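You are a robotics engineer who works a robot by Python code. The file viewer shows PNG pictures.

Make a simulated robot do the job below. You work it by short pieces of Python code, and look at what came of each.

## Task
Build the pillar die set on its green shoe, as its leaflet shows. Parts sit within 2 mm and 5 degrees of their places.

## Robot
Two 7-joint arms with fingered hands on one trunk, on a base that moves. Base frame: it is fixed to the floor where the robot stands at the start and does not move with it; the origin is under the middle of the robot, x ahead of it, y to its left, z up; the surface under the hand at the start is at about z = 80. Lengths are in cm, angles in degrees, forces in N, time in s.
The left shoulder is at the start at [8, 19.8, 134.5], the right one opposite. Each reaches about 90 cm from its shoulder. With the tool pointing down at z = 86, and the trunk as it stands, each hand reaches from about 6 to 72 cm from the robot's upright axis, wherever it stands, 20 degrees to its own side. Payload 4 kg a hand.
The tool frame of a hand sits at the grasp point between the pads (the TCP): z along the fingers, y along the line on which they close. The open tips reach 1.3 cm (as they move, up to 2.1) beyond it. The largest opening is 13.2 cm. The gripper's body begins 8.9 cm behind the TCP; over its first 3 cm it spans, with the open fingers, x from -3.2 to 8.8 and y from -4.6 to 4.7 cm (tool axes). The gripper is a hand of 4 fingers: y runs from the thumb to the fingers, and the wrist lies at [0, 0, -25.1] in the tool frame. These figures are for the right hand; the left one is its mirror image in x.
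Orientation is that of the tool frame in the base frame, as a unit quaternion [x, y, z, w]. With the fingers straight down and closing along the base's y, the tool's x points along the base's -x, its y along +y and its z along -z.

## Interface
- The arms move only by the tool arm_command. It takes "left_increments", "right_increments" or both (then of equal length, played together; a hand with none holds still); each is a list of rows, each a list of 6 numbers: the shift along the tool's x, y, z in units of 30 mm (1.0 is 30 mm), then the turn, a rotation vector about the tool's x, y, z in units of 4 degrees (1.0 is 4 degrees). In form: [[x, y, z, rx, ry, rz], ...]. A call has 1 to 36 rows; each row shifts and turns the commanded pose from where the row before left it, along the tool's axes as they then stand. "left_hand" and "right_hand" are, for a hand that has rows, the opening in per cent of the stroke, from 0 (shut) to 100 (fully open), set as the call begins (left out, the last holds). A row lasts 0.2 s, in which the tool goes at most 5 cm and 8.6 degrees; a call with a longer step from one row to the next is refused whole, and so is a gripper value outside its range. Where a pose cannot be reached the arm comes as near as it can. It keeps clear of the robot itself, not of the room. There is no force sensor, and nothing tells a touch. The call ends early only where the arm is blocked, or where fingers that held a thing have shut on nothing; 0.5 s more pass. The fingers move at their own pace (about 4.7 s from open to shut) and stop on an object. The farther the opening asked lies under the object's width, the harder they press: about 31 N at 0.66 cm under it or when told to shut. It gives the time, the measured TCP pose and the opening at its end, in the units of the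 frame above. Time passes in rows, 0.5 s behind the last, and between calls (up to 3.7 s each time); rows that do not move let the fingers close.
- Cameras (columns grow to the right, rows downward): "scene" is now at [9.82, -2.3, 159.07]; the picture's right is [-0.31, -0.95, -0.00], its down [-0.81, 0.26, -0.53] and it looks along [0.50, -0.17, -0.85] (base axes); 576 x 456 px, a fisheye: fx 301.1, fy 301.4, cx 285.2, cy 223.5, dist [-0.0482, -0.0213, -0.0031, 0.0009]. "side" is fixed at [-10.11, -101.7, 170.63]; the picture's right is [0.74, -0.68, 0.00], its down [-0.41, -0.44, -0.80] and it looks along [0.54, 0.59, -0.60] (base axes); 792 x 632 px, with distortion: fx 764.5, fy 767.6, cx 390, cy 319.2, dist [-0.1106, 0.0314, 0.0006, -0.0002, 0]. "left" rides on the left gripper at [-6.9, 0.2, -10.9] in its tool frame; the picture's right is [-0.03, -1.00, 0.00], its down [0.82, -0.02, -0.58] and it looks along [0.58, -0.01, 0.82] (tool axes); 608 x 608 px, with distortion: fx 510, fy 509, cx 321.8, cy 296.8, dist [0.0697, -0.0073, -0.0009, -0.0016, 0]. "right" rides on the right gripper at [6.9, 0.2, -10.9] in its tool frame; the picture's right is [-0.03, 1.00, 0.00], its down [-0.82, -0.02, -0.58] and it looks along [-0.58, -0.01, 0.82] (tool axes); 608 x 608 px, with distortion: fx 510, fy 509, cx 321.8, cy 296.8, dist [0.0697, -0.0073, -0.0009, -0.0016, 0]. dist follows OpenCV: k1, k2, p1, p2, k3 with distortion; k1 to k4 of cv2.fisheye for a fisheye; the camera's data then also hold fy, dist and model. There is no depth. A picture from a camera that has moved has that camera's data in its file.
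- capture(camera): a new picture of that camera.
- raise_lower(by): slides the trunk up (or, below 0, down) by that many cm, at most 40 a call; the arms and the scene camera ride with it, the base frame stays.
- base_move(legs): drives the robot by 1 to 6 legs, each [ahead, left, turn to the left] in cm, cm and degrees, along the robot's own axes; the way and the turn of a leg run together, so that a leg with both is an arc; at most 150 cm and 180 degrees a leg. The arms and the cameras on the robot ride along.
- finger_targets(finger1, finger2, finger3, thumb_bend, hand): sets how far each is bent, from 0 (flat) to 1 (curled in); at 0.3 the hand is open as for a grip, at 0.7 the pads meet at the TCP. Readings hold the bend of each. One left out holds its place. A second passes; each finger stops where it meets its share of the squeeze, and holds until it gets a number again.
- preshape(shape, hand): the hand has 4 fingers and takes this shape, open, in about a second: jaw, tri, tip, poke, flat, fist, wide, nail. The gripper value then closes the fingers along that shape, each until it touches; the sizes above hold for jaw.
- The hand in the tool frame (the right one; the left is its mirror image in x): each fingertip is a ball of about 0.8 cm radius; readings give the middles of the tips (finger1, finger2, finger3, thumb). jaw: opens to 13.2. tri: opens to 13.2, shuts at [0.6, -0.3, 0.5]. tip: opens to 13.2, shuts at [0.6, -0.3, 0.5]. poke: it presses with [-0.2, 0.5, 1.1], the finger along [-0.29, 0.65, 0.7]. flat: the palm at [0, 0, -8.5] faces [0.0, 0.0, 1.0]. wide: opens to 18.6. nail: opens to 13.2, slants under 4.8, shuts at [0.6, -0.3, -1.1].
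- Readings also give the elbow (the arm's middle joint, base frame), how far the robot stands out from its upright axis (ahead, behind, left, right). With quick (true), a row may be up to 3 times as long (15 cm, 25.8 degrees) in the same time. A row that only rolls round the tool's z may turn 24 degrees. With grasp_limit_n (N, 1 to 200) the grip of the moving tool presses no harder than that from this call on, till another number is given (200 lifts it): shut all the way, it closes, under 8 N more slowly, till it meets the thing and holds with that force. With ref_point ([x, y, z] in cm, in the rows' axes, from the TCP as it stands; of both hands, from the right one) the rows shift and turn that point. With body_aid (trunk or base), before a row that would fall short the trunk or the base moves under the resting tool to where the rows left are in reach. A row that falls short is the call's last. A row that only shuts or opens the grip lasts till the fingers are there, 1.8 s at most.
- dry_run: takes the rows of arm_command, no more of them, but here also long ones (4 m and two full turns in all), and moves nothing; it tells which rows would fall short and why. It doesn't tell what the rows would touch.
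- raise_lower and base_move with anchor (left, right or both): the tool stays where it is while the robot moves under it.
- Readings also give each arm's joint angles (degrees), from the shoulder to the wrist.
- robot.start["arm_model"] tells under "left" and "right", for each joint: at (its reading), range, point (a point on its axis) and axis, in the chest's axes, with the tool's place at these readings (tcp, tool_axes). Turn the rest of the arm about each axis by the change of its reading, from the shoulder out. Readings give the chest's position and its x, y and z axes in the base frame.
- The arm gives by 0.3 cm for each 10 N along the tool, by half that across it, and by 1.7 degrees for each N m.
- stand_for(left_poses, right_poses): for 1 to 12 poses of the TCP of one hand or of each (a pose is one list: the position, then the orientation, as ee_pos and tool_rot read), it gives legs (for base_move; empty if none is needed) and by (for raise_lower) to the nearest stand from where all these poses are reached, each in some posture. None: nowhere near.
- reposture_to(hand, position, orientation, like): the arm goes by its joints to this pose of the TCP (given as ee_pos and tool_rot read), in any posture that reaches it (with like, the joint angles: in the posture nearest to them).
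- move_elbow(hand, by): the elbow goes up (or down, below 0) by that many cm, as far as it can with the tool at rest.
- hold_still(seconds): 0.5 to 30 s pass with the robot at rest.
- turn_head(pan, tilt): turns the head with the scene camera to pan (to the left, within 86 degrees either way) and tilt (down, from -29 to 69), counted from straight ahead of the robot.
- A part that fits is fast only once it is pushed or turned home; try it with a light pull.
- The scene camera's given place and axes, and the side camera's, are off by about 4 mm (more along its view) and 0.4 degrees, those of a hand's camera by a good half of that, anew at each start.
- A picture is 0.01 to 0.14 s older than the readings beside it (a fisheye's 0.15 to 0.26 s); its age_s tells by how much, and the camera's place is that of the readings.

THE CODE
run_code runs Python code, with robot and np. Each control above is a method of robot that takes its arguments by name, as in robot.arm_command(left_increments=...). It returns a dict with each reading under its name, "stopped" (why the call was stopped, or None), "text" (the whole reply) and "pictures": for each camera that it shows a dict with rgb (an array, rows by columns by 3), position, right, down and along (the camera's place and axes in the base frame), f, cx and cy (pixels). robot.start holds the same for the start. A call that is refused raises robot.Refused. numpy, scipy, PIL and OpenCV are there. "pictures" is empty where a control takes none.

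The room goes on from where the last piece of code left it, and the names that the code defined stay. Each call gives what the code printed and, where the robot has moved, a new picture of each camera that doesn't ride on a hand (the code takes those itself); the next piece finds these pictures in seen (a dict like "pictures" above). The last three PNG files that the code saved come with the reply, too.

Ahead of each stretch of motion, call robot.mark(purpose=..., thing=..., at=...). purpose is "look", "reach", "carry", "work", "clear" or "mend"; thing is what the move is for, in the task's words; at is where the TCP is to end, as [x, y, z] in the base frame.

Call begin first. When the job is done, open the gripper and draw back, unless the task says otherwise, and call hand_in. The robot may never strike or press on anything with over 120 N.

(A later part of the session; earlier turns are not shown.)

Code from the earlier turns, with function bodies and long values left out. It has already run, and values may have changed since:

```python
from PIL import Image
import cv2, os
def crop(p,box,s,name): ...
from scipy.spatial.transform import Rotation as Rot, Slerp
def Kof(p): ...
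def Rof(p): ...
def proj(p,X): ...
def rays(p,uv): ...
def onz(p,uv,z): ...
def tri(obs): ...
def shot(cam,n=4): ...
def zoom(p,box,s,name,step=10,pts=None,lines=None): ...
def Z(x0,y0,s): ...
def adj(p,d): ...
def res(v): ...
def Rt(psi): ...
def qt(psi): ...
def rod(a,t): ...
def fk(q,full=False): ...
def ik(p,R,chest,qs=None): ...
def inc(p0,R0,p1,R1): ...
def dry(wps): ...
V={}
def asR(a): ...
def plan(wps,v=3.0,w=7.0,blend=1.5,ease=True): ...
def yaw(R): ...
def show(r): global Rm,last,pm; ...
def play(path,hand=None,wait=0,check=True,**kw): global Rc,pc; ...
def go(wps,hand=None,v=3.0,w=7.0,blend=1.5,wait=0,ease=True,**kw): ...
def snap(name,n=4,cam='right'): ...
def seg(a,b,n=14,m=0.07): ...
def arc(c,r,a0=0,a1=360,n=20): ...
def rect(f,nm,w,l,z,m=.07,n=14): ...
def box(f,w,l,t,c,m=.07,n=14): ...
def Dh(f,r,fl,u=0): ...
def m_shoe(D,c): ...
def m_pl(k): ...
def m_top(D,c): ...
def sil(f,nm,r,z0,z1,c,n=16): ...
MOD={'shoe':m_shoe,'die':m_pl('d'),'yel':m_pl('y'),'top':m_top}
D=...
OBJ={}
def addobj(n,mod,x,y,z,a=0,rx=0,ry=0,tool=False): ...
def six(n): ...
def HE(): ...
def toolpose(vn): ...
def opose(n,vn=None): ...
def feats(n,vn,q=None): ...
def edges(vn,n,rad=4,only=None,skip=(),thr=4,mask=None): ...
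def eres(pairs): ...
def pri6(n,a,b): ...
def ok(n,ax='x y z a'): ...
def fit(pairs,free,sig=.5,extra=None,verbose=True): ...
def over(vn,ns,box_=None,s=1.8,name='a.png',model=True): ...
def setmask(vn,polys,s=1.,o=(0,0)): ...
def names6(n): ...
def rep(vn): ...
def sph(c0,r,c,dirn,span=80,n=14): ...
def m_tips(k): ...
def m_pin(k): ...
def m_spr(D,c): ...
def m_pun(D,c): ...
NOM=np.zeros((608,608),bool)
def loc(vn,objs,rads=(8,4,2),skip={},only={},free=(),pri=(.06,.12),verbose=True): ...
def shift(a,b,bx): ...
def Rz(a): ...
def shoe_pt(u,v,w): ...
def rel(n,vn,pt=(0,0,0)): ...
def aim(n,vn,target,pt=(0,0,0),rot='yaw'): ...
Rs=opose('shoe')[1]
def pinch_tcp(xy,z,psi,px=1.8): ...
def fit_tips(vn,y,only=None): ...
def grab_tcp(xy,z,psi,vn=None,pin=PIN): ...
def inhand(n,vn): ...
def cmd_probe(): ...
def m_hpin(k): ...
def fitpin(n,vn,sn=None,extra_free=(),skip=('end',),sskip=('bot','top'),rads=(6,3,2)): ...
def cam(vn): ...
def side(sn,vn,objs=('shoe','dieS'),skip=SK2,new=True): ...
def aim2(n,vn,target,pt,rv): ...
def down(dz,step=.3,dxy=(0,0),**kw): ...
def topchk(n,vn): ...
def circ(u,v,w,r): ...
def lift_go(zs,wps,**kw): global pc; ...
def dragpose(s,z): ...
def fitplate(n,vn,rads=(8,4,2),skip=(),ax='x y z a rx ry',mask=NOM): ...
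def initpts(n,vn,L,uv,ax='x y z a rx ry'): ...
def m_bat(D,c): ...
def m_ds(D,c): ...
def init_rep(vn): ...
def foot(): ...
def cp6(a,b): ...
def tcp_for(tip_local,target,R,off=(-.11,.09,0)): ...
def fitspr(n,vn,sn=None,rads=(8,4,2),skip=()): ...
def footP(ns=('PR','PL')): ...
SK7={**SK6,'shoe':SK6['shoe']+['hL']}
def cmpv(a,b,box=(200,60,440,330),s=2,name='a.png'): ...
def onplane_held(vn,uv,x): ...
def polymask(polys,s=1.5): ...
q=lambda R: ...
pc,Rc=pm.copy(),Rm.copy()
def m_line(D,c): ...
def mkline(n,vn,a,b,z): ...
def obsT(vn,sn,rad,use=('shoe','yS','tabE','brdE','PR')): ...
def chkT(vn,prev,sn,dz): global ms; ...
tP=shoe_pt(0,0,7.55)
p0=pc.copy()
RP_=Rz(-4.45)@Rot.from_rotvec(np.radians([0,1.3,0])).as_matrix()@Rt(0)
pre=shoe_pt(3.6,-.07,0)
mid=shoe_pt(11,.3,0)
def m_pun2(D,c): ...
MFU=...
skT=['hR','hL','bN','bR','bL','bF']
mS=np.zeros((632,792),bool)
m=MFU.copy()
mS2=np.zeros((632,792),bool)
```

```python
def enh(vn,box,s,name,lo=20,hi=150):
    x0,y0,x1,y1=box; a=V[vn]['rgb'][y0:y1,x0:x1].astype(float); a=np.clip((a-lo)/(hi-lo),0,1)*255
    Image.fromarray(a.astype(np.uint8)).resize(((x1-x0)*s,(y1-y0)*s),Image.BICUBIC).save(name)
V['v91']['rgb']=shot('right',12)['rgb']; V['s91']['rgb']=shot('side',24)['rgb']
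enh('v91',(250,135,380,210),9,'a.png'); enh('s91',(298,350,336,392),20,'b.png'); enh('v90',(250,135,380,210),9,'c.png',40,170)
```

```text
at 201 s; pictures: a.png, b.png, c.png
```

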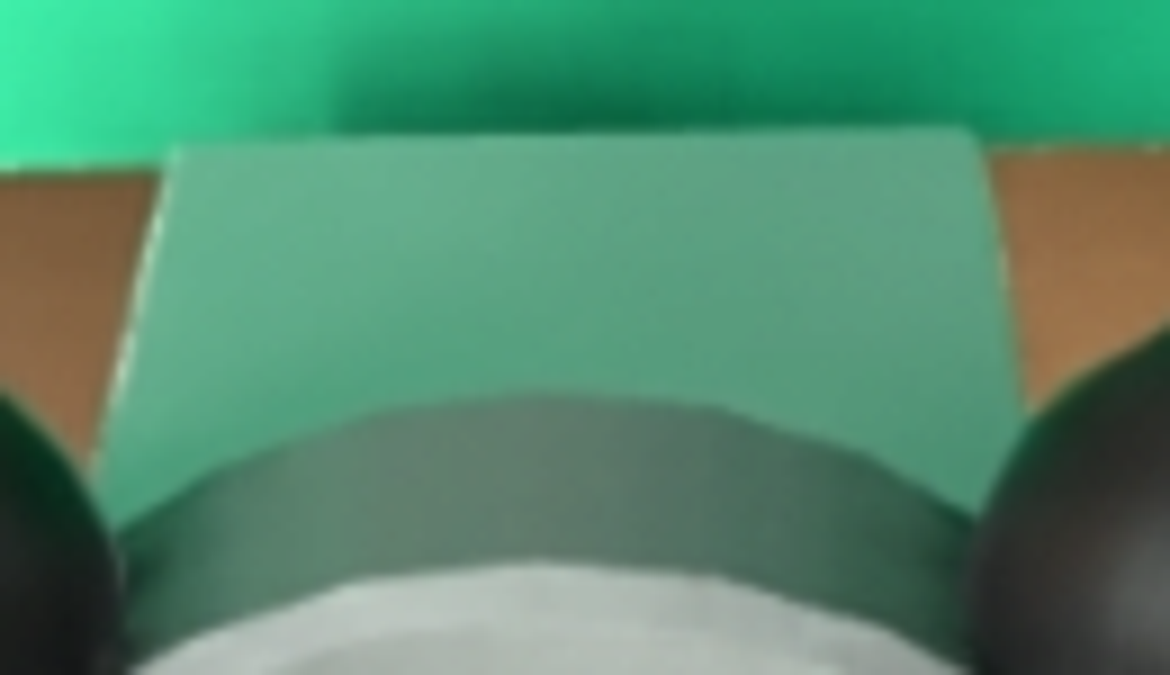

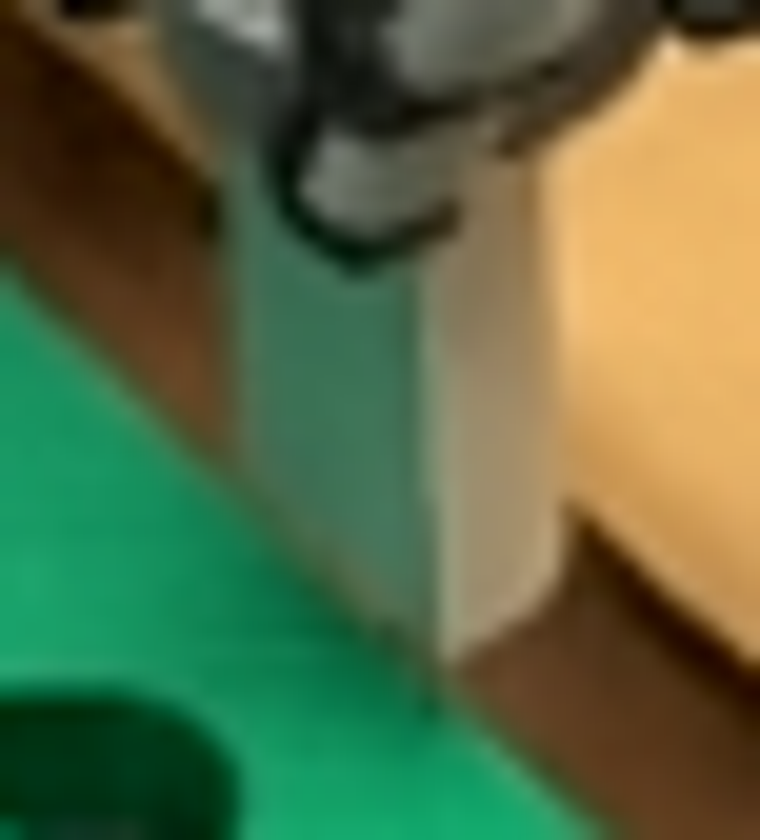

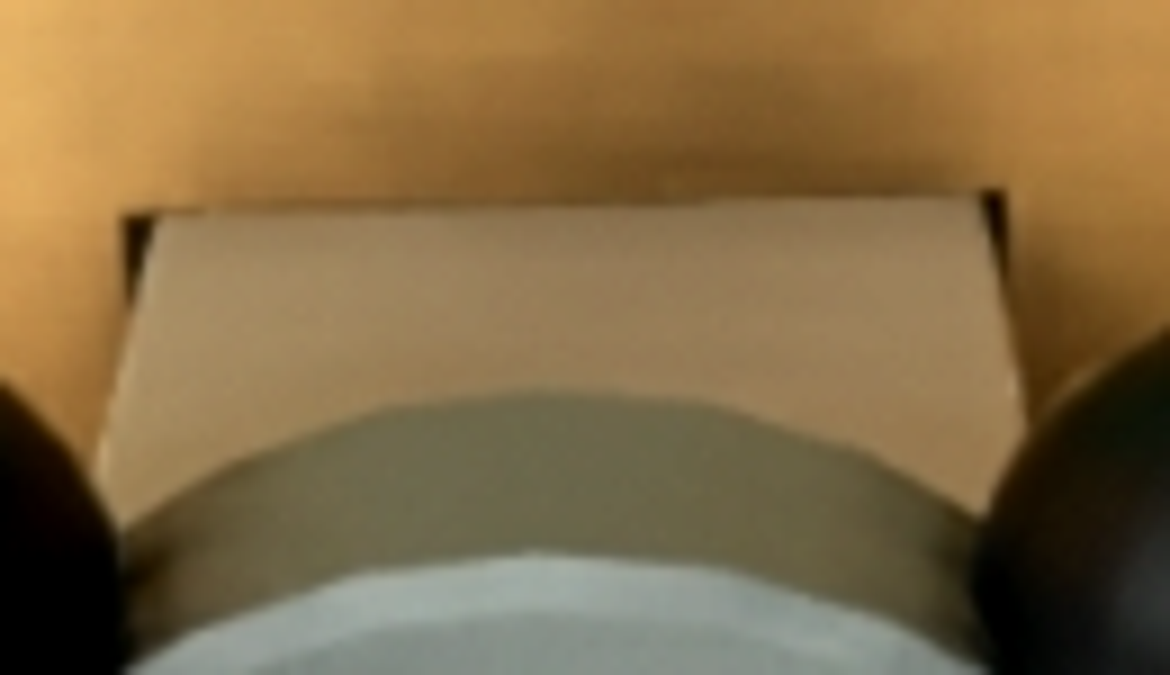

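```python
for k,v in zip(ok('uH','x y z a rx ry'),(-.16,.07,.36,0,-.2,-1.6)): D[k]=v
D['uL']=6.15; D['uw']=1.5
q=cam('v91'); X=feats('uH','v91')[0]['eb'][0]; print(proj(q,X)[[0,-1]])
def fitU(vn,sn,free=(),ms=None,rads=(2.5,2,1.5),skip=()):
    for rad in rads:
        edges(vn,'uH',rad,thr=3.5,skip=['sA','sB','es','ab']+list(skip)); prs=[(vn,'uH')]
        if sn: edges(sn,'uH',1.2,mask=ms,thr=2,skip=['sA','sB','eb']); prs.append((sn,'uH'))
        fit(prs,ok('uH','x y z a rx ry')+list(free),sig=.4,verbose=rad==rads[-1])
fitU('v91','s91',['uL','uw'],mS2)
def relT(n,vn,pt):
    t,R=opose(n,vn); ts,Rs_=opose('tS'); return Rs_.T@(t+R@np.array(pt)-ts),np.degrees(Rot.from_matrix(Rs_.T@R).as_rotvec())
print(relT('uH','v91',(D['uf']+1.2,0,-D['uL'])))
fitU('v91','s91',['uL','uw','uf'],mS2)
print(relT('uH','v91',(D['uf']+1.2,0,-D['uL'])))
print('hole',D['Du']-D['tDf'],D['Du']+D['tDr'],D['tDr'])
over('v91',['tS','uH'],(200,10,420,350),3,'a.png')
over('s91',['tS','uH'],(285,325,345,405),11,'b.png')
```

```text
[[276.625 146.444]
 [349.543 144.744]]
uH.x -0.148(0.010)  uH.y 0.073(0.006)  uH.z 0.278(0.018)  uH.a -1.881(0.642)  uH.rx -0.527(0.119)  uH.ry -3.268(0.167)  uL 6.849(0.065)  uw 1.492(0.005)
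{'v91:uH': (0.25, 52), 's91:uH': (0.34, 51)}
(array([ 3.319, -0.007,  0.363]), array([-0.627, -1.891, -1.911]))
uH.x -0.168(0.007)  uH.y 0.059(0.004)  uH.z 0.373(0.014)  uH.a -1.088(0.611)  uH.rx -0.205(0.084)  uH.ry -0.424(0.201)  uL 6.811(0.045)  uw 1.494(0.004)  uf -0.911(0.025)
{'v91:uH': (0.14, 59), 's91:uH': (0.18, 53)}
(array([3.252, 0.013, 0.489]), array([-0.344,  0.96 , -1.125]))
hole -1.2561797958673415 0.7495489811747735 1.5564974405702499
at 201 s; pictures: a.png, b.png
```

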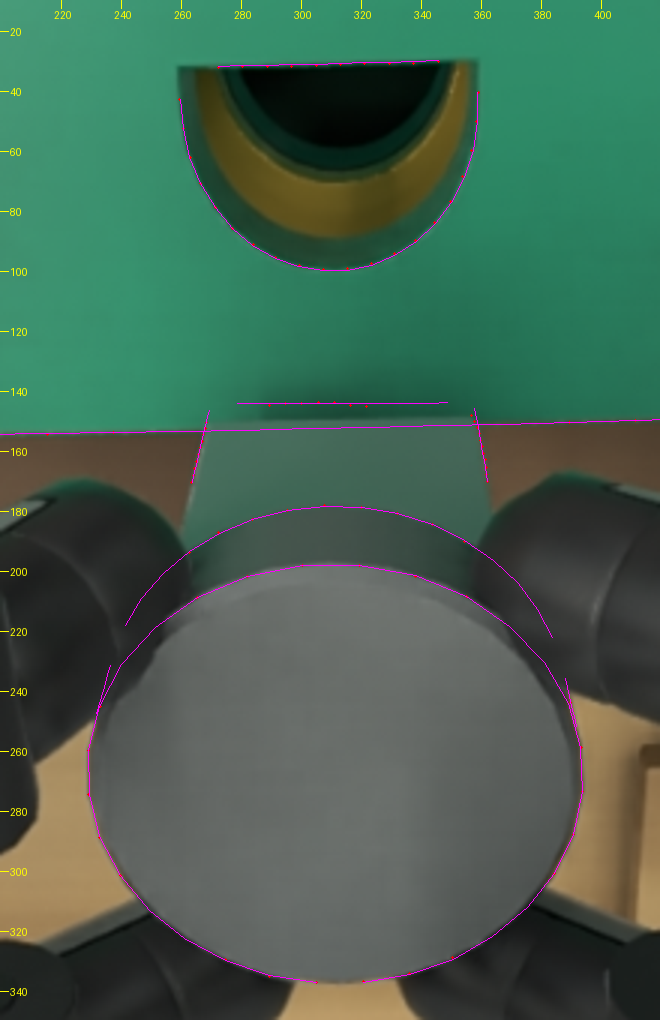

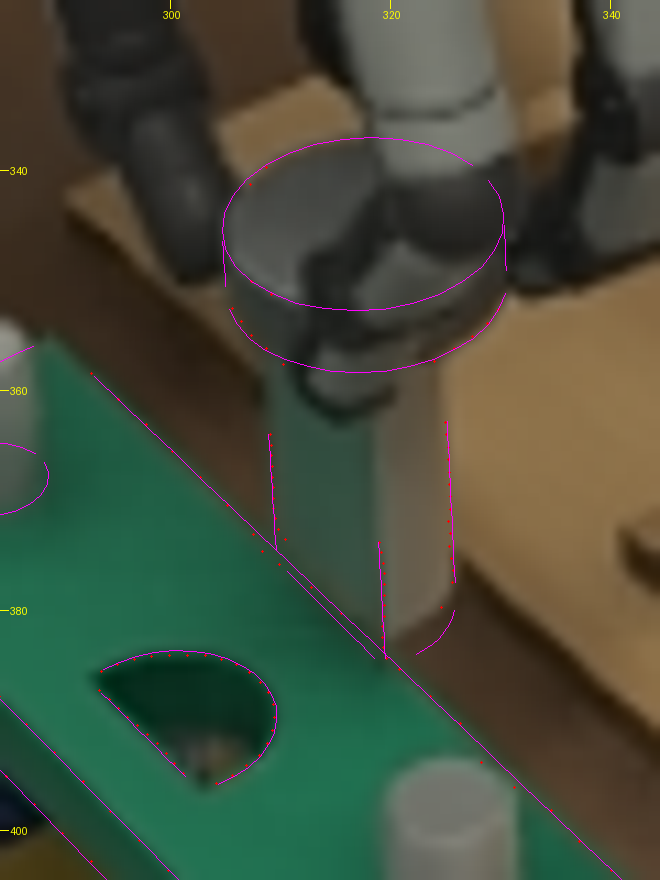

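```python
for k,v in zip(ok('uH','x y z a rx ry'),(-.168,.06,.37,0,-.2,-.8)): D[k]=v
D['uL']=6.3; D['uw']=1.5; D['uf']=-.95
q=cam('v91'); X=feats('uH','v91')[0]['eb'][0]; print(proj(q,X)[[0,-1]])
fitU('v91','s91',['uL','uw'],mS2)
print(relT('uH','v91',(0,0,-D['uL'])))
fit([('v91','uH'),('s91','uH')],ok('uH','x y z a rx ry')+['uL','uw','uf'],sig=.4)
print(relT('uH','v91',(D['uf']+.95,0,-D['uL'])))
D['uf']=-.95
fit([('v91','uH'),('s91','uH'),('v91','tS')],ok('uH','x y z a rx ry')+['uL','uw']+pri6('v91',.2,.15),sig=.4)
print(relT('uH','v91',(0,0,-D['uL'])))
over('v91',['tS','uH'],(200,10,420,350),3,'a.png')
over('s91',['tS','uH'],(285,325,345,405),11,'b.png')
```

```text
[[276.944 149.91 ]
 [349.027 148.232]]
uH.x -0.162(0.006)  uH.y 0.057(0.004)  uH.z 0.363(0.011)  uH.a -0.283(0.275)  uH.rx -0.109(0.065)  uH.ry -0.681(0.090)  uL 6.247(0.026)  uw 1.491(0.003)
{'v91:uH': (0.11, 70), 's91:uH': (0.18, 59)}
(array([3.005, 0.03 , 1.048]), array([-0.241,  0.706, -0.322]))
uH.x -0.169(0.007)  uH.y 0.058(0.004)  uH.z 0.374(0.014)  uH.a -0.309(0.276)  uH.rx -0.119(0.063)  uH.ry -0.418(0.196)  uL 6.262(0.028)  uw 1.493(0.003)  uf -0.916(0.023)
{'v91:uH': (0.11, 70), 's91:uH': (0.17, 59)}
(array([3.004, 0.029, 1.044]), array([-0.252,  0.969, -0.348]))
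uH.x -0.164(0.006)  uH.y 0.057(0.004)  uH.z 0.365(0.012)  uH.a -0.292(0.275)  uH.rx -0.109(0.065)  uH.ry -0.655(0.093)  uL 6.238(0.027)  uw 1.490(0.003)  v91.0 -0.276(0.014)  v91.1 0.090(0.011)  v91.2 -0.047(0.008)  v91.3 -0.131(0.062)  v91.4 0.206(0.108)  v91.5 -0.285(0.043)
{'v91:uH': (0.1, 70), 's91:uH': (0.17, 59), 'v91:tS': (0.15, 80)}
(array([3.007, 0.03 , 1.052]), array([-0.257,  0.84 , -0.351]))
at 201 s; pictures: a.png, b.png
```

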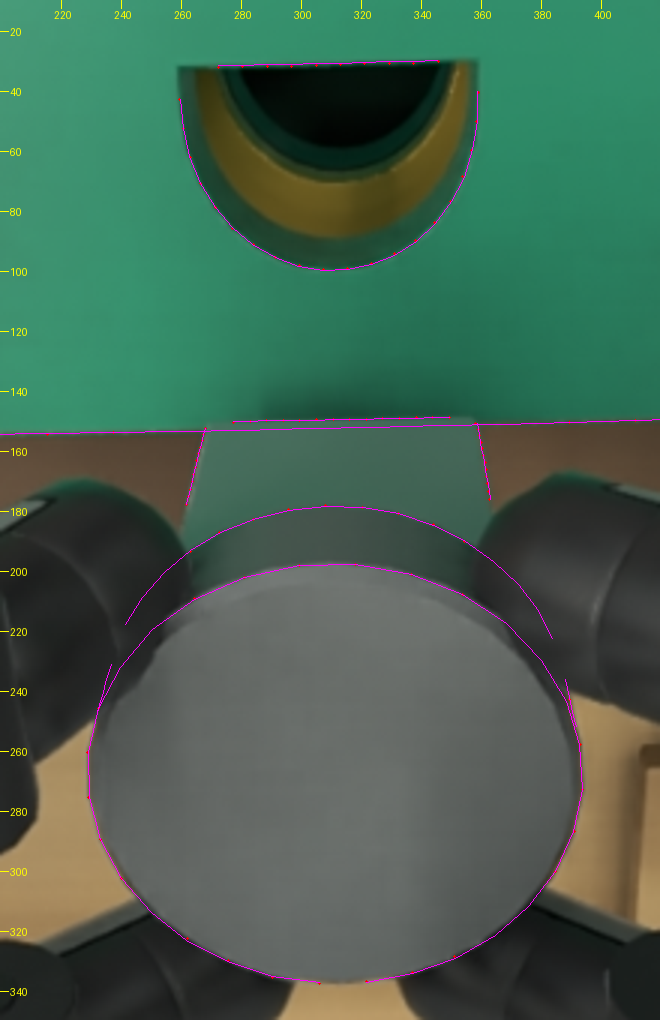

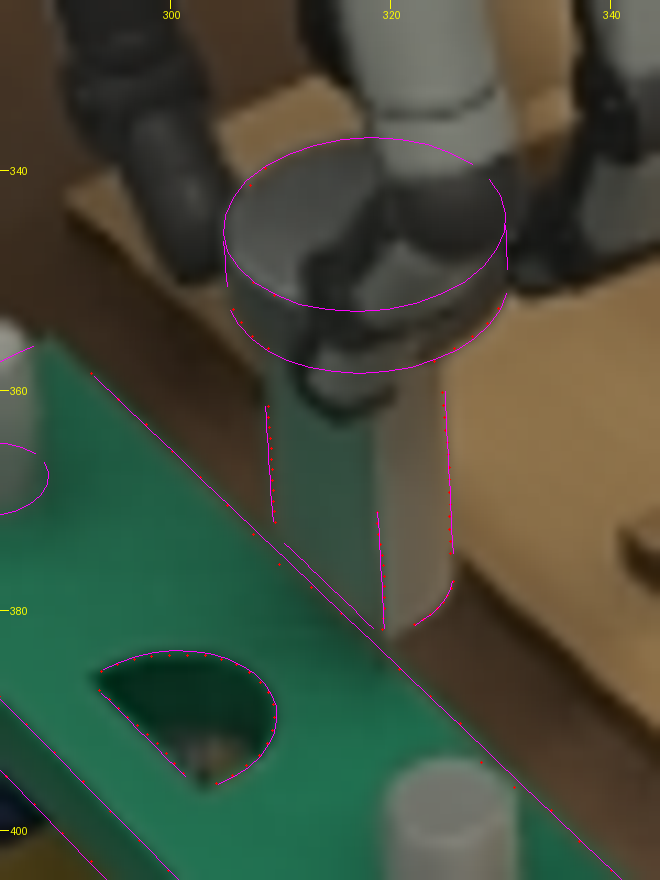

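```python
def aimT(vn,target,rv):
    t,R=opose('uH',vn); t=t+R@np.array([0,0,-D['uL']]); ts,Rs_=opose('tS'); Rd=Rot.from_rotvec(Rs_@np.radians(rv)).as_matrix()
    return ts+Rs_@np.array(target)+Rd@(V[vn]['pc']-t),Rd@V[vn]['Rc']
p1,R1=aimT('v91',(-.25,0,.35),(.2,-.78,.33)); print(p1-pc)
r=go([(p1+[0,0,.4],R1),(p1,R1)],v=1.0,blend=.25)
def chkU(vn,prev,sn,dz=0.,fitu=True,skip=()):
    snap(vn,8); cp6(prev,vn); V[vn]['mask']=MFU
    V[sn]=shot('side',16); V[sn]['with']=vn; D[sn+'.u'],D[sn+'.v']=-.085,-.06
    m=MFU.copy(); m[147:345,225:400]=True
    for rad in (6,3,2):
        edges(vn,'tS',rad,mask=m,skip=skT+['Da']+(['Df'] if rad>2 else []),thr=3); fit([(vn,'tS')],pri6(vn,.3,.2),sig=max(.5,rad/4),verbose=False)
    c0=proj(cam('s91'),opose('uH','v91')[0][None])[0]; c1=proj(cam(sn),opose('uH',vn)[0][None])[0]; k=np.round(c1-c0).astype(int)
    ms=np.roll(mS2,(k[1],k[0]),(0,1))
    edges(vn,'uH',2.5,thr=3.5,skip=['sA','sB','es','ab']+list(skip)); edges(sn,'uH',1.2,mask=ms,thr=2,skip=['sA','sB','eb']+list(skip))
    fit([(vn,'uH'),(sn,'uH'),(vn,'tS')],(ok('uH','x y z a rx ry') if fitu else [])+pri6(vn,.3,.2),sig=.4)
    print('tip',relT('uH',vn,(0,0,-D['uL'])),'head',relT('uH',vn,(0,0,-1.1))[0])
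    over(vn,['tS','uH'],(220,100,400,260),5,'a.png'); over(sn,['tS','uH'],(270,335,335,415),11,'b.png')
chkU('v92','v91','s92')
```

```text
[-3.329  0.224 -0.696]
t 202.5 stopped None cmd [ 41.888 -25.413  95.404] -4.12 meas [ 41.86 -25.4   95.27] d [-0.028  0.013 -0.134] drot [ 0.141  0.286 -0.01 ] gap 2.08 bend [0.64, 0.68, 0.68, 0.63]
   tips [[1.79, 1.79, 0.46], [-1.81, 1.23, 0.46], [-1.81, -1.27, 0.36], [1.88, -1.92, 0.54]] q [9.5, -29.7, 70.7, 74.9, 110.3, 159.3, 14.8] chest [0.17, -0.11, 135.19]
v92 cam in cmd tool [  6.955   0.179 -10.923] in meas tool [  6.984   0.19  -11.021] rot [ 0.041  0.33  -0.075]
uH.x -0.158(0.006)  uH.y 0.058(0.004)  uH.z 0.350(0.011)  uH.a -0.586(0.267)  uH.rx -0.126(0.069)  uH.ry -0.265(0.045)  v92.0 -0.258(0.015)  v92.1 0.106(0.023)  v92.2 -0.042(0.005)  v92.3 0.150(0.130)  v92.4 0.284(0.140)  v92.5 -0.144(0.046)
{'v92:uH': (0.12, 70), 's92:uH': (0.19, 58), 'v92:tS': (0.07, 64)}
tip (array([-0.281,  0.045,  0.344]), array([ 0.193,  0.55 , -0.172])) head [-0.231  0.028  5.482]
at 203 s; pictures: scene, side, v92.png, a.png, b.png
```

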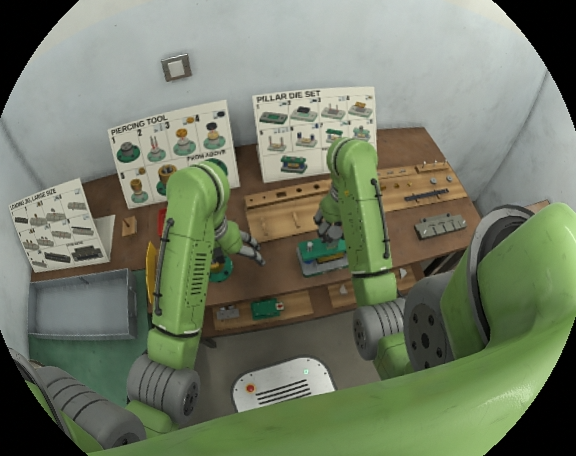

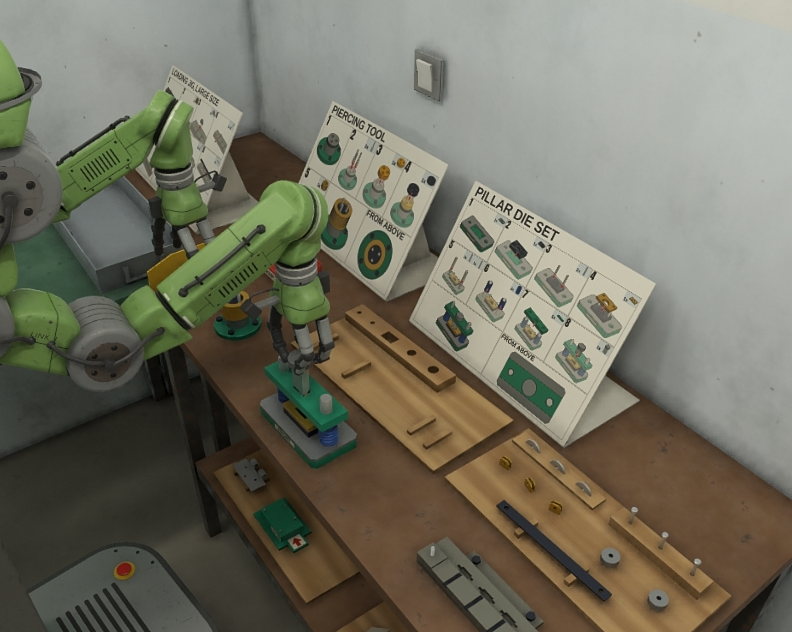

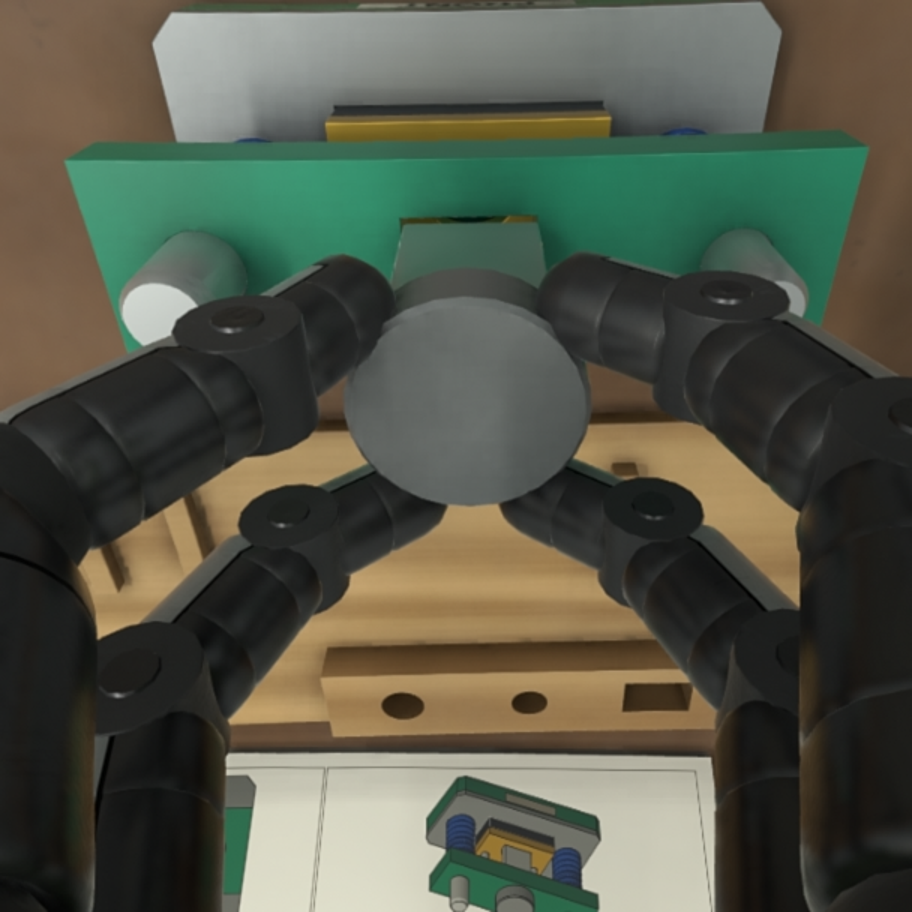

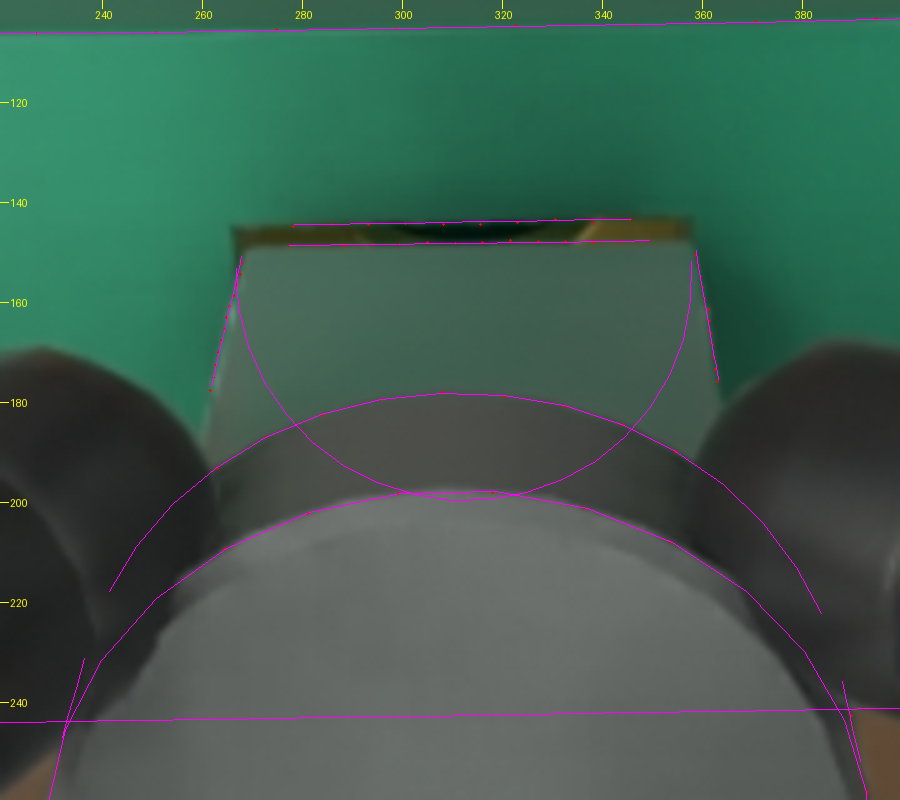

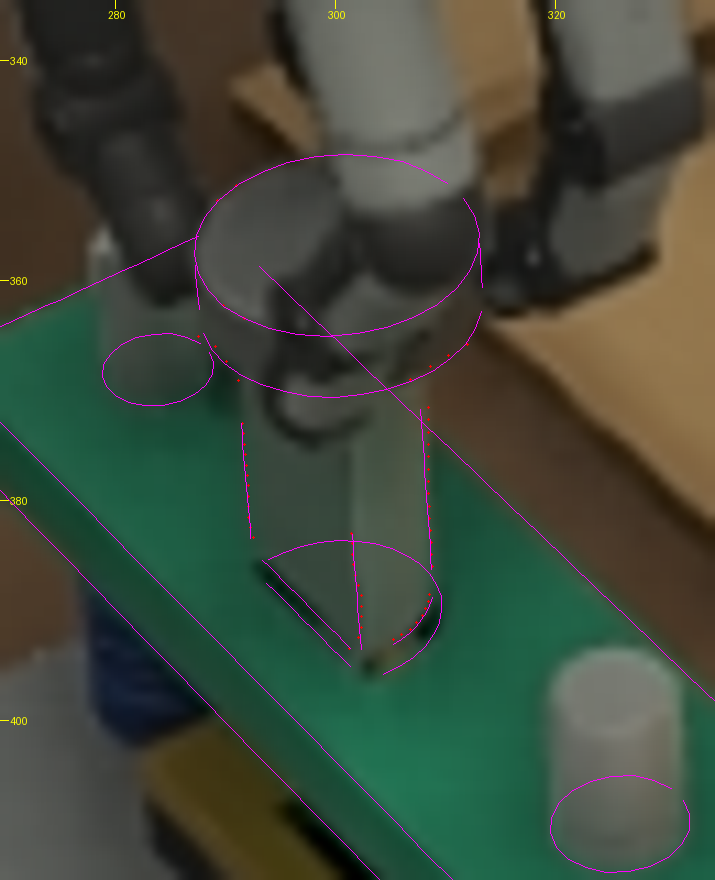

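```python
p1,R1=aimT('v92',(-.26,0.01,.13),(-.1,-.35,.1)); print(p1-pc)
r=play([((p1+pc)/2,R1),(p1,R1)])
chkU('v93','v92','s93')
```

```text
[-0.017 -0.022 -0.211]
t 203.4 stopped None cmd [ 41.871 -25.436  95.193] -4.02 meas [ 41.81 -25.39  95.19] d [-0.061  0.046 -0.003] drot [ 0.036  0.52  -0.11 ] gap 2.07 bend [0.64, 0.68, 0.68, 0.63]
   tips [[1.79, 1.79, 0.46], [-1.81, 1.23, 0.46], [-1.81, -1.27, 0.36], [1.88, -1.92, 0.54]] q [9.5, -29.7, 69.5, 76.3, 111.0, 158.5, 15.4] chest [0.16, -0.1, 135.19]
v93 cam in cmd tool [  6.997   0.256 -10.906] in meas tool [  7.033   0.201 -10.846] rot [0.047 0.285 0.117]
uH.x -0.157(0.006)  uH.y 0.056(0.004)  uH.z 0.352(0.012)  uH.a -0.358(0.278)  uH.rx -0.041(0.067)  uH.ry -0.145(0.045)  v93.0 -0.290(0.015)  v93.1 0.095(0.024)  v93.2 -0.010(0.005)  v93.3 0.125(0.132)  v93.4 0.231(0.144)  v93.5 -0.208(0.048)
{'v93:uH': (0.1, 70), 's93:uH': (0.21, 57), 'v93:tS': (0.09, 63)}
tip (array([-0.297,  0.003,  0.165]), array([0.155, 0.265, 0.092])) head [-0.273 -0.011  5.303]
at 203 s; pictures: scene, side, v93.png, a.png, b.png
```

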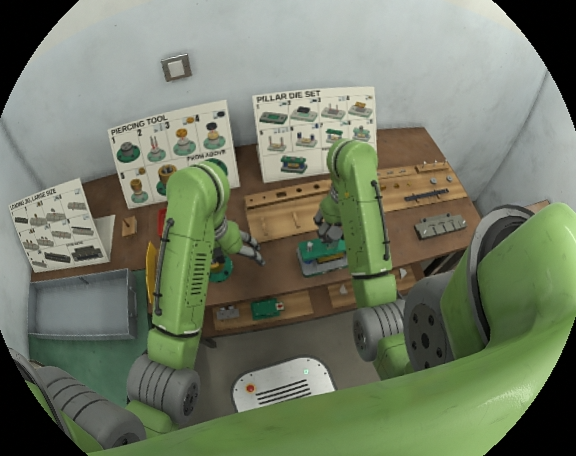

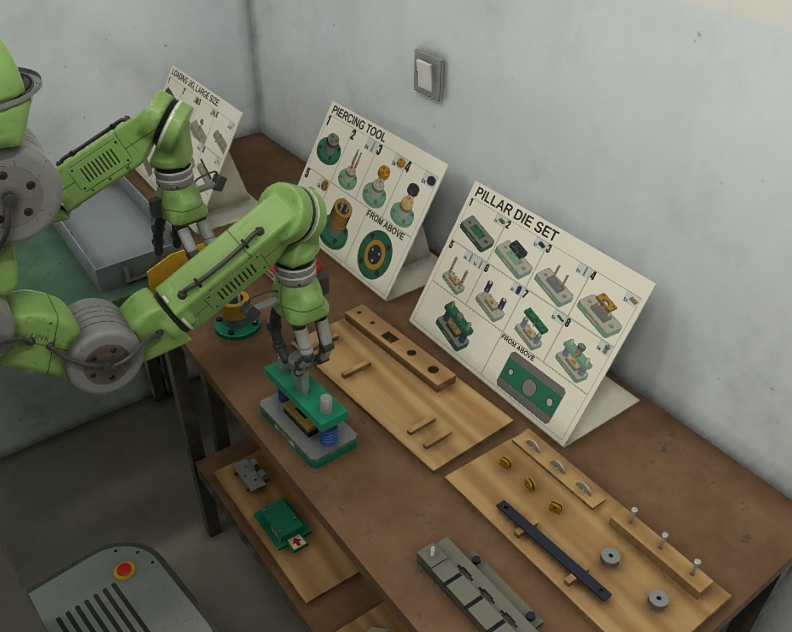

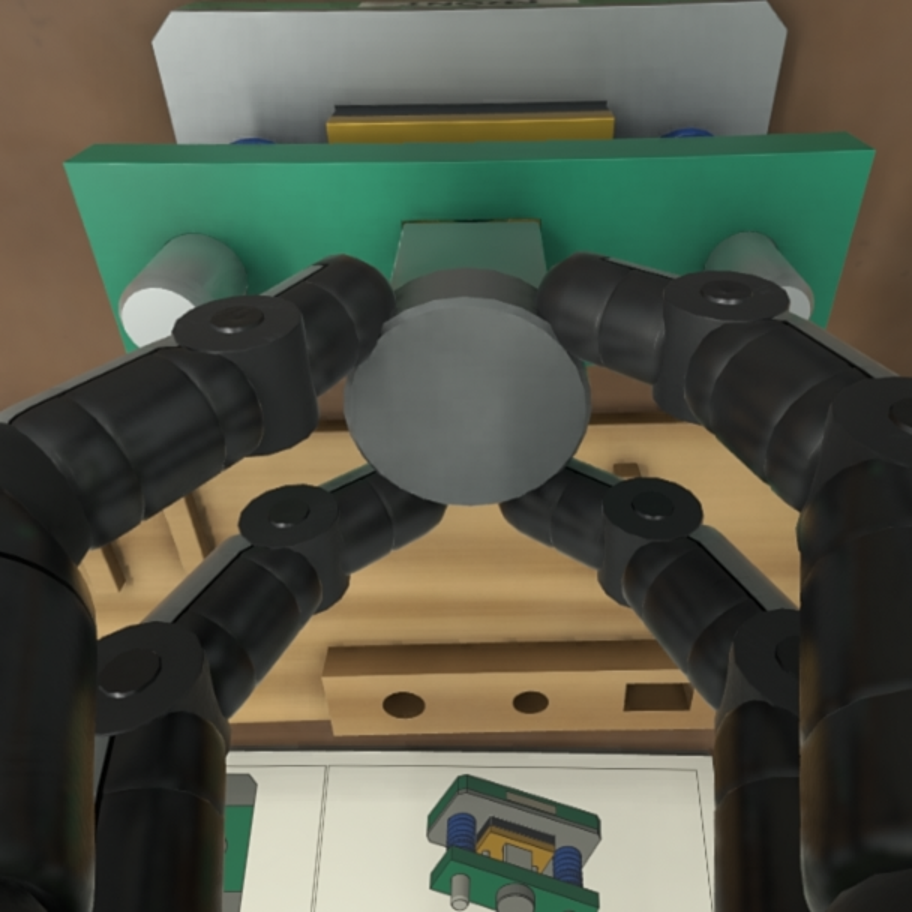

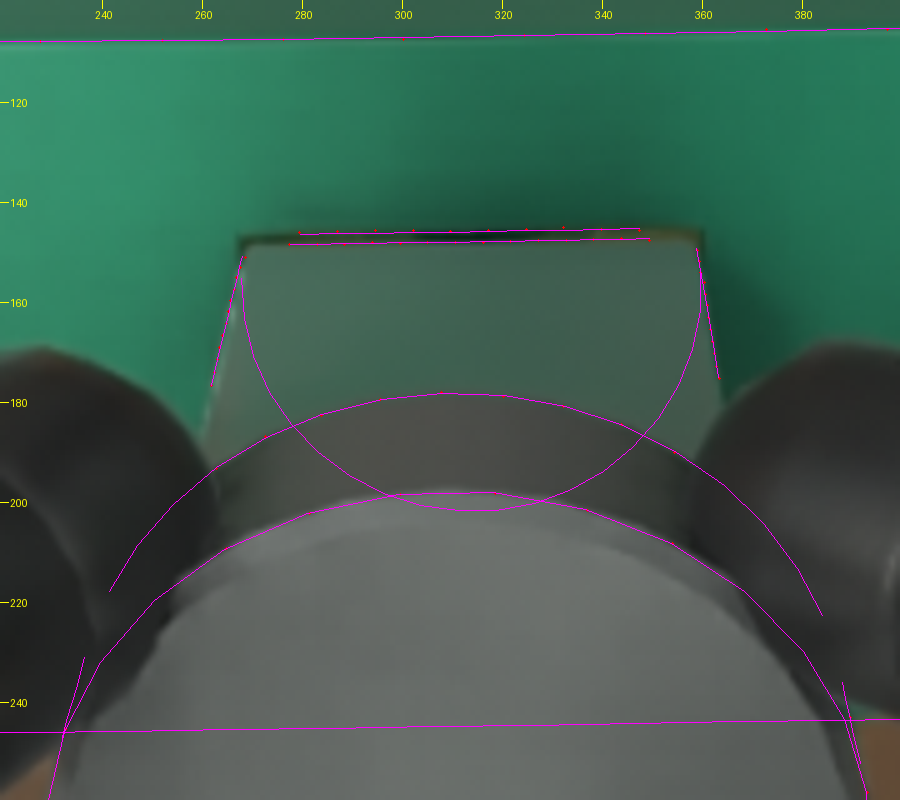

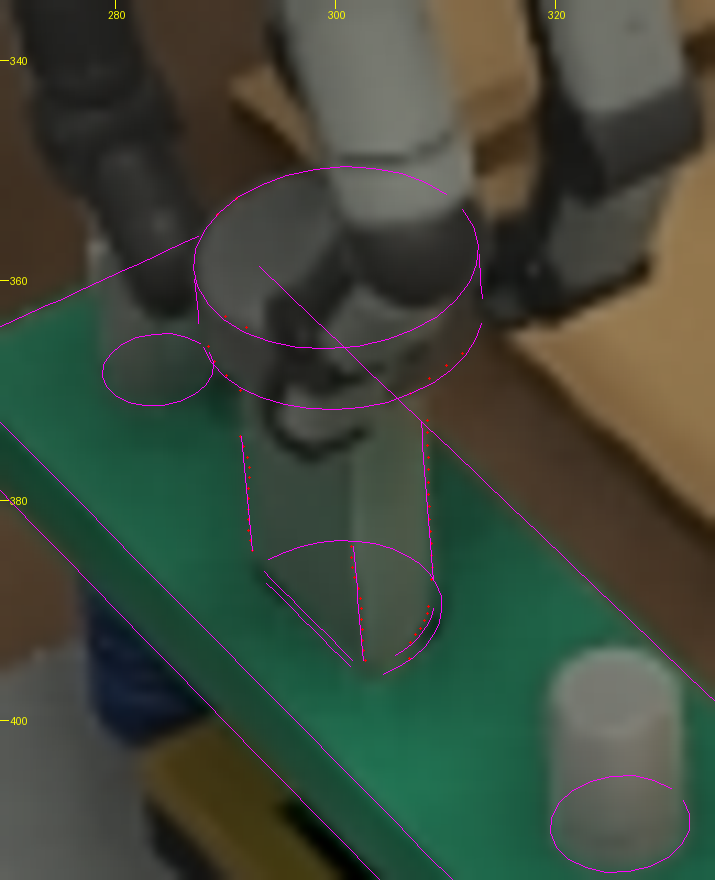

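```python
p0=pc.copy(); dd=Rs@[.04,0,0]
r=play([(p0+dd+[0,0,-z],Rc) for z in (.04,.14,.26,.38,.48)])
chkU('v94','v93','s94',skip=['eb','ab'],fitu=False)
cmpv('v93','v94',(180,100,440,380),1.8,'c.png')
```

```text
t 204.9 stopped None cmd [ 41.911 -25.439  94.713] -4.02 meas [ 41.77 -25.41  94.57] d [-0.141  0.029 -0.143] drot [ 0.036  0.52  -0.11 ] gap 2.07 bend [0.64, 0.68, 0.68, 0.63]
   tips [[1.79, 1.79, 0.46], [-1.81, 1.23, 0.46], [-1.81, -1.27, 0.36], [1.88, -1.92, 0.54]] q [9.5, -29.9, 69.1, 75.4, 114.8, 154.2, 19.3] chest [0.25, -0.04, 135.66]
v94 cam in cmd tool [  6.916   0.245 -10.916] in meas tool [  6.875   0.213 -10.998] rot [-0.078  0.199  0.076]
v94.0 -0.253(0.013)  v94.1 0.094(0.022)  v94.2 -0.023(0.005)  v94.3 0.053(0.127)  v94.4 0.204(0.143)  v94.5 -0.230(0.046)
{'v94:uH': (0.2, 56), 's94:uH': (0.18, 51), 'v94:tS': (0.07, 52)}
tip (array([-0.216, -0.002, -0.327]), array([0.087, 0.232, 0.07 ])) head [-0.196 -0.01   4.811]
at 205 s; pictures: scene, side, a.png, b.png, c.png
```

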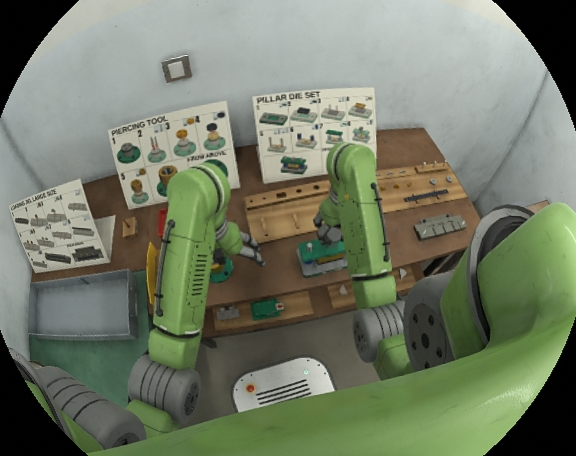

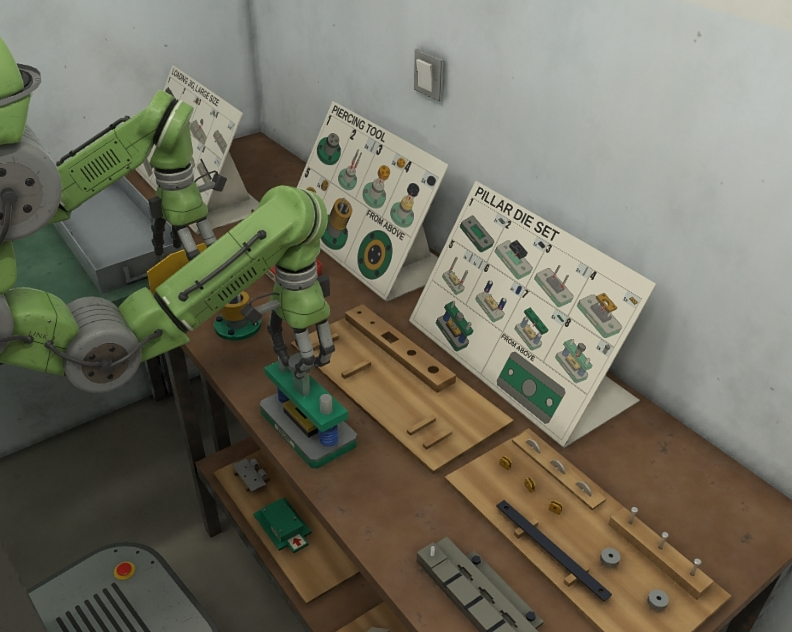

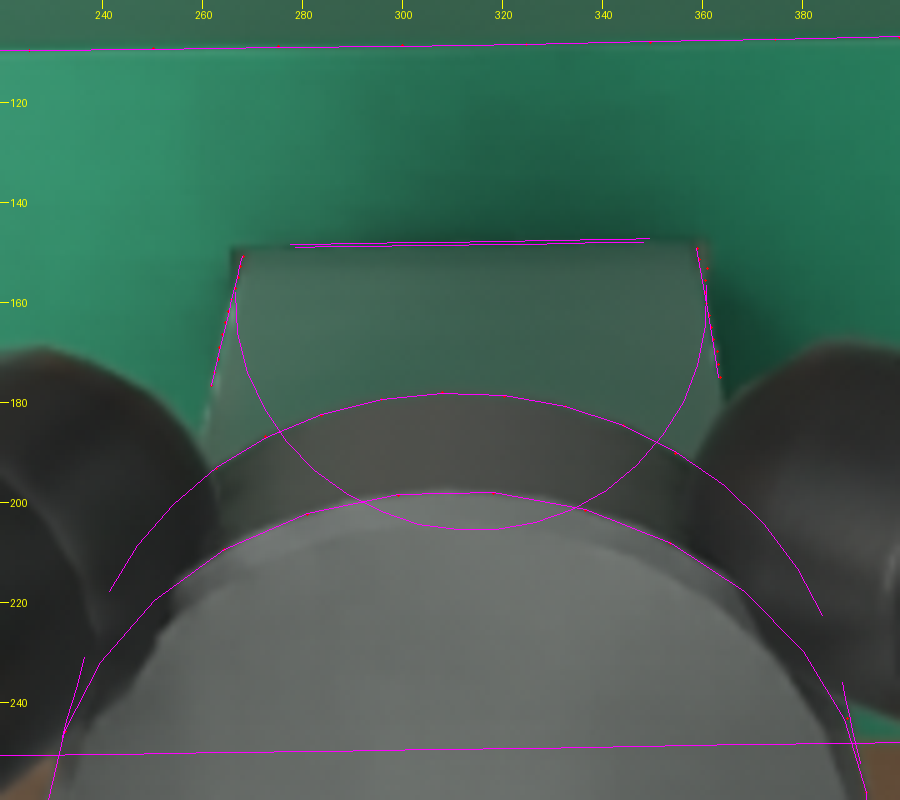

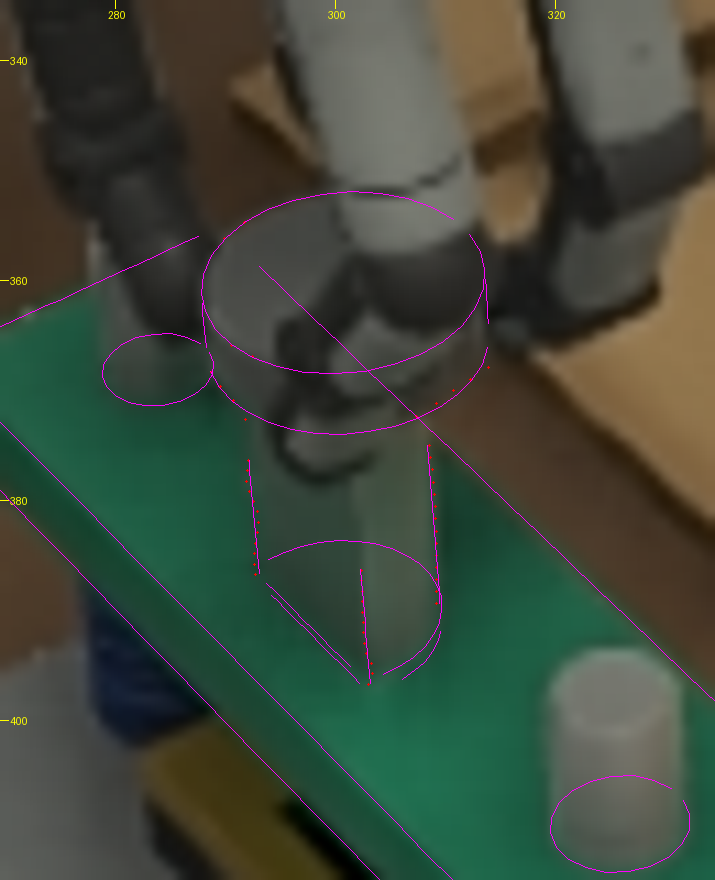

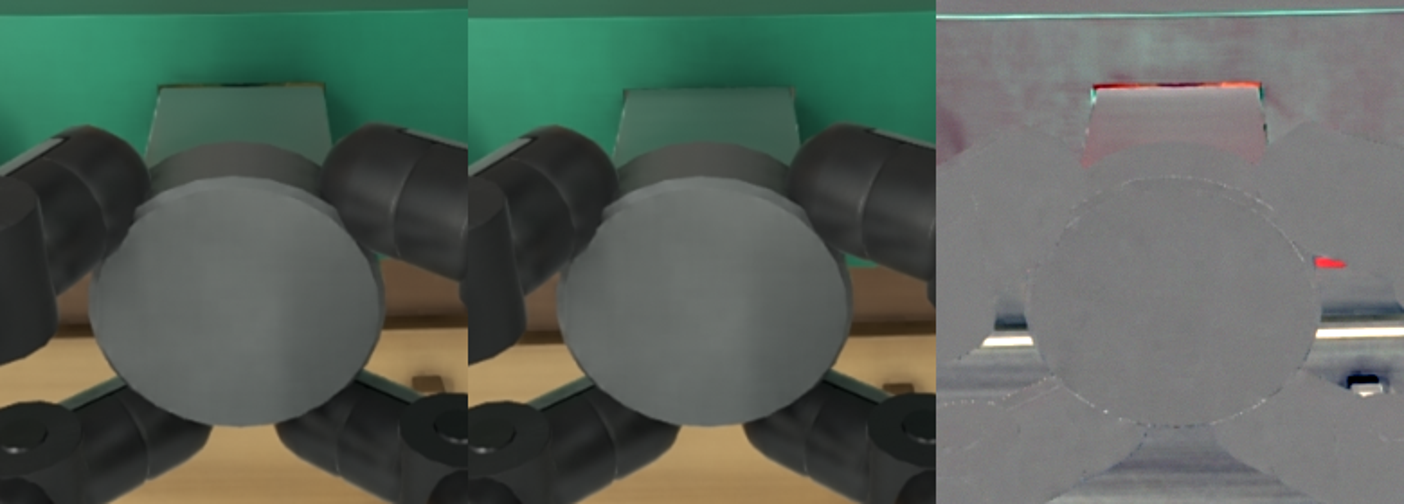

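```python
Dsave=dict(D)
prs=[];fr=ok('tS','x y z a')
for vn in('v92','v93','v94'):
    m=np.ones((608,608),bool); m[:90]=False
    edges(vn,'shoe',3,mask=m,skip=SK7['shoe']+['bN','bR','bL','bF','tF'],thr=3); edges(vn,'yS',2,mask=m,only=['tN','tR','tL'],thr=3)
    prs+=[(vn,'shoe'),(vn,'yS'),(vn,'tS')]; fr+=pri6(vn,.3,.2)
m=np.ones((608,608),bool); m[36:75,268:352]=False
edges('v91','yS',3,mask=m,only=['Da'],thr=3); prs+=[('v91','yS'),('v91','tS'),('s91','tS')]; fr+=pri6('v91',.3,.2)
fit(prs,fr,sig=.4)
print('top in shoe',rel('tS',None),'yellow in shoe',rel('yS',None),'yellow in top',relT('yS',None,(0,0,0)))
print('tip',relT('uH','v94',(0,0,-D['uL'])))
over('v94',['shoe','yS','tS'],(30,0,600,260),2,'a.png'); over('v91',['yS','tS'],(240,10,380,110),6,'b.png')
```

```text
tS.x 41.708(0.006)  tS.y -25.262(0.005)  tS.z 89.119(0.007)  tS.a -4.536(0.036)  v92.0 -0.243(0.013)  v92.1 0.132(0.019)  v92.2 -0.056(0.008)  v92.3 0.123(0.079)  v92.4 0.362(0.062)  v92.5 -0.008(0.042)  v93.0 -0.275(0.013)  v93.1 0.124(0.019)  v93.2 -0.025(0.008)  v93.3 0.076(0.079)  v93.4 0.315(0.063)  v93.5 -0.089(0.043)  v94.0 -0.231(0.012)  v94.1 0.116(0.018)  v94.2 -0.039(0.008)  v94.3 0.046(0.081)  v94.4 0.364(0.063)  v94.5 -0.108(0.044)  v91.0 -0.267(0.017)  v91.1 0.121(0.014)  v91.2 -0.062(0.011)  v91.3 -0.150(0.066)  v91.4 0.227(0.091)  v91.5 -0.165(0.056)
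{'v92:shoe': (0.08, 30), 'v92:yS': (0.15, 15), 'v92:tS': (0.08, 64), 'v93:shoe': (0.09, 29), 'v93:yS': (0.12, 15), 'v93:tS': (0.06, 63), 'v94:shoe': (0.09, 26), 'v94:yS': (0.19, 15), 'v94:tS': (0.06, 52), 'v91:yS': (0.15, 15), 'v91:tS': (0.17, 80), 's91:tS': (0.1, 139)}
top in shoe (array([0.072, 0.032, 6.586]), array([ 0.   ,  0.   , -0.085])) yellow in shoe (array([0.012, 0.001, 1.848]), array([0.   , 0.   , 0.193])) yellow in top (array([-0.059, -0.031, -4.738]), array([0.   , 0.   , 0.278]))
tip (array([-0.219, -0.001, -0.329]), array([0.067, 0.391, 0.051]))
at 205 s; pictures: a.png, b.png
```

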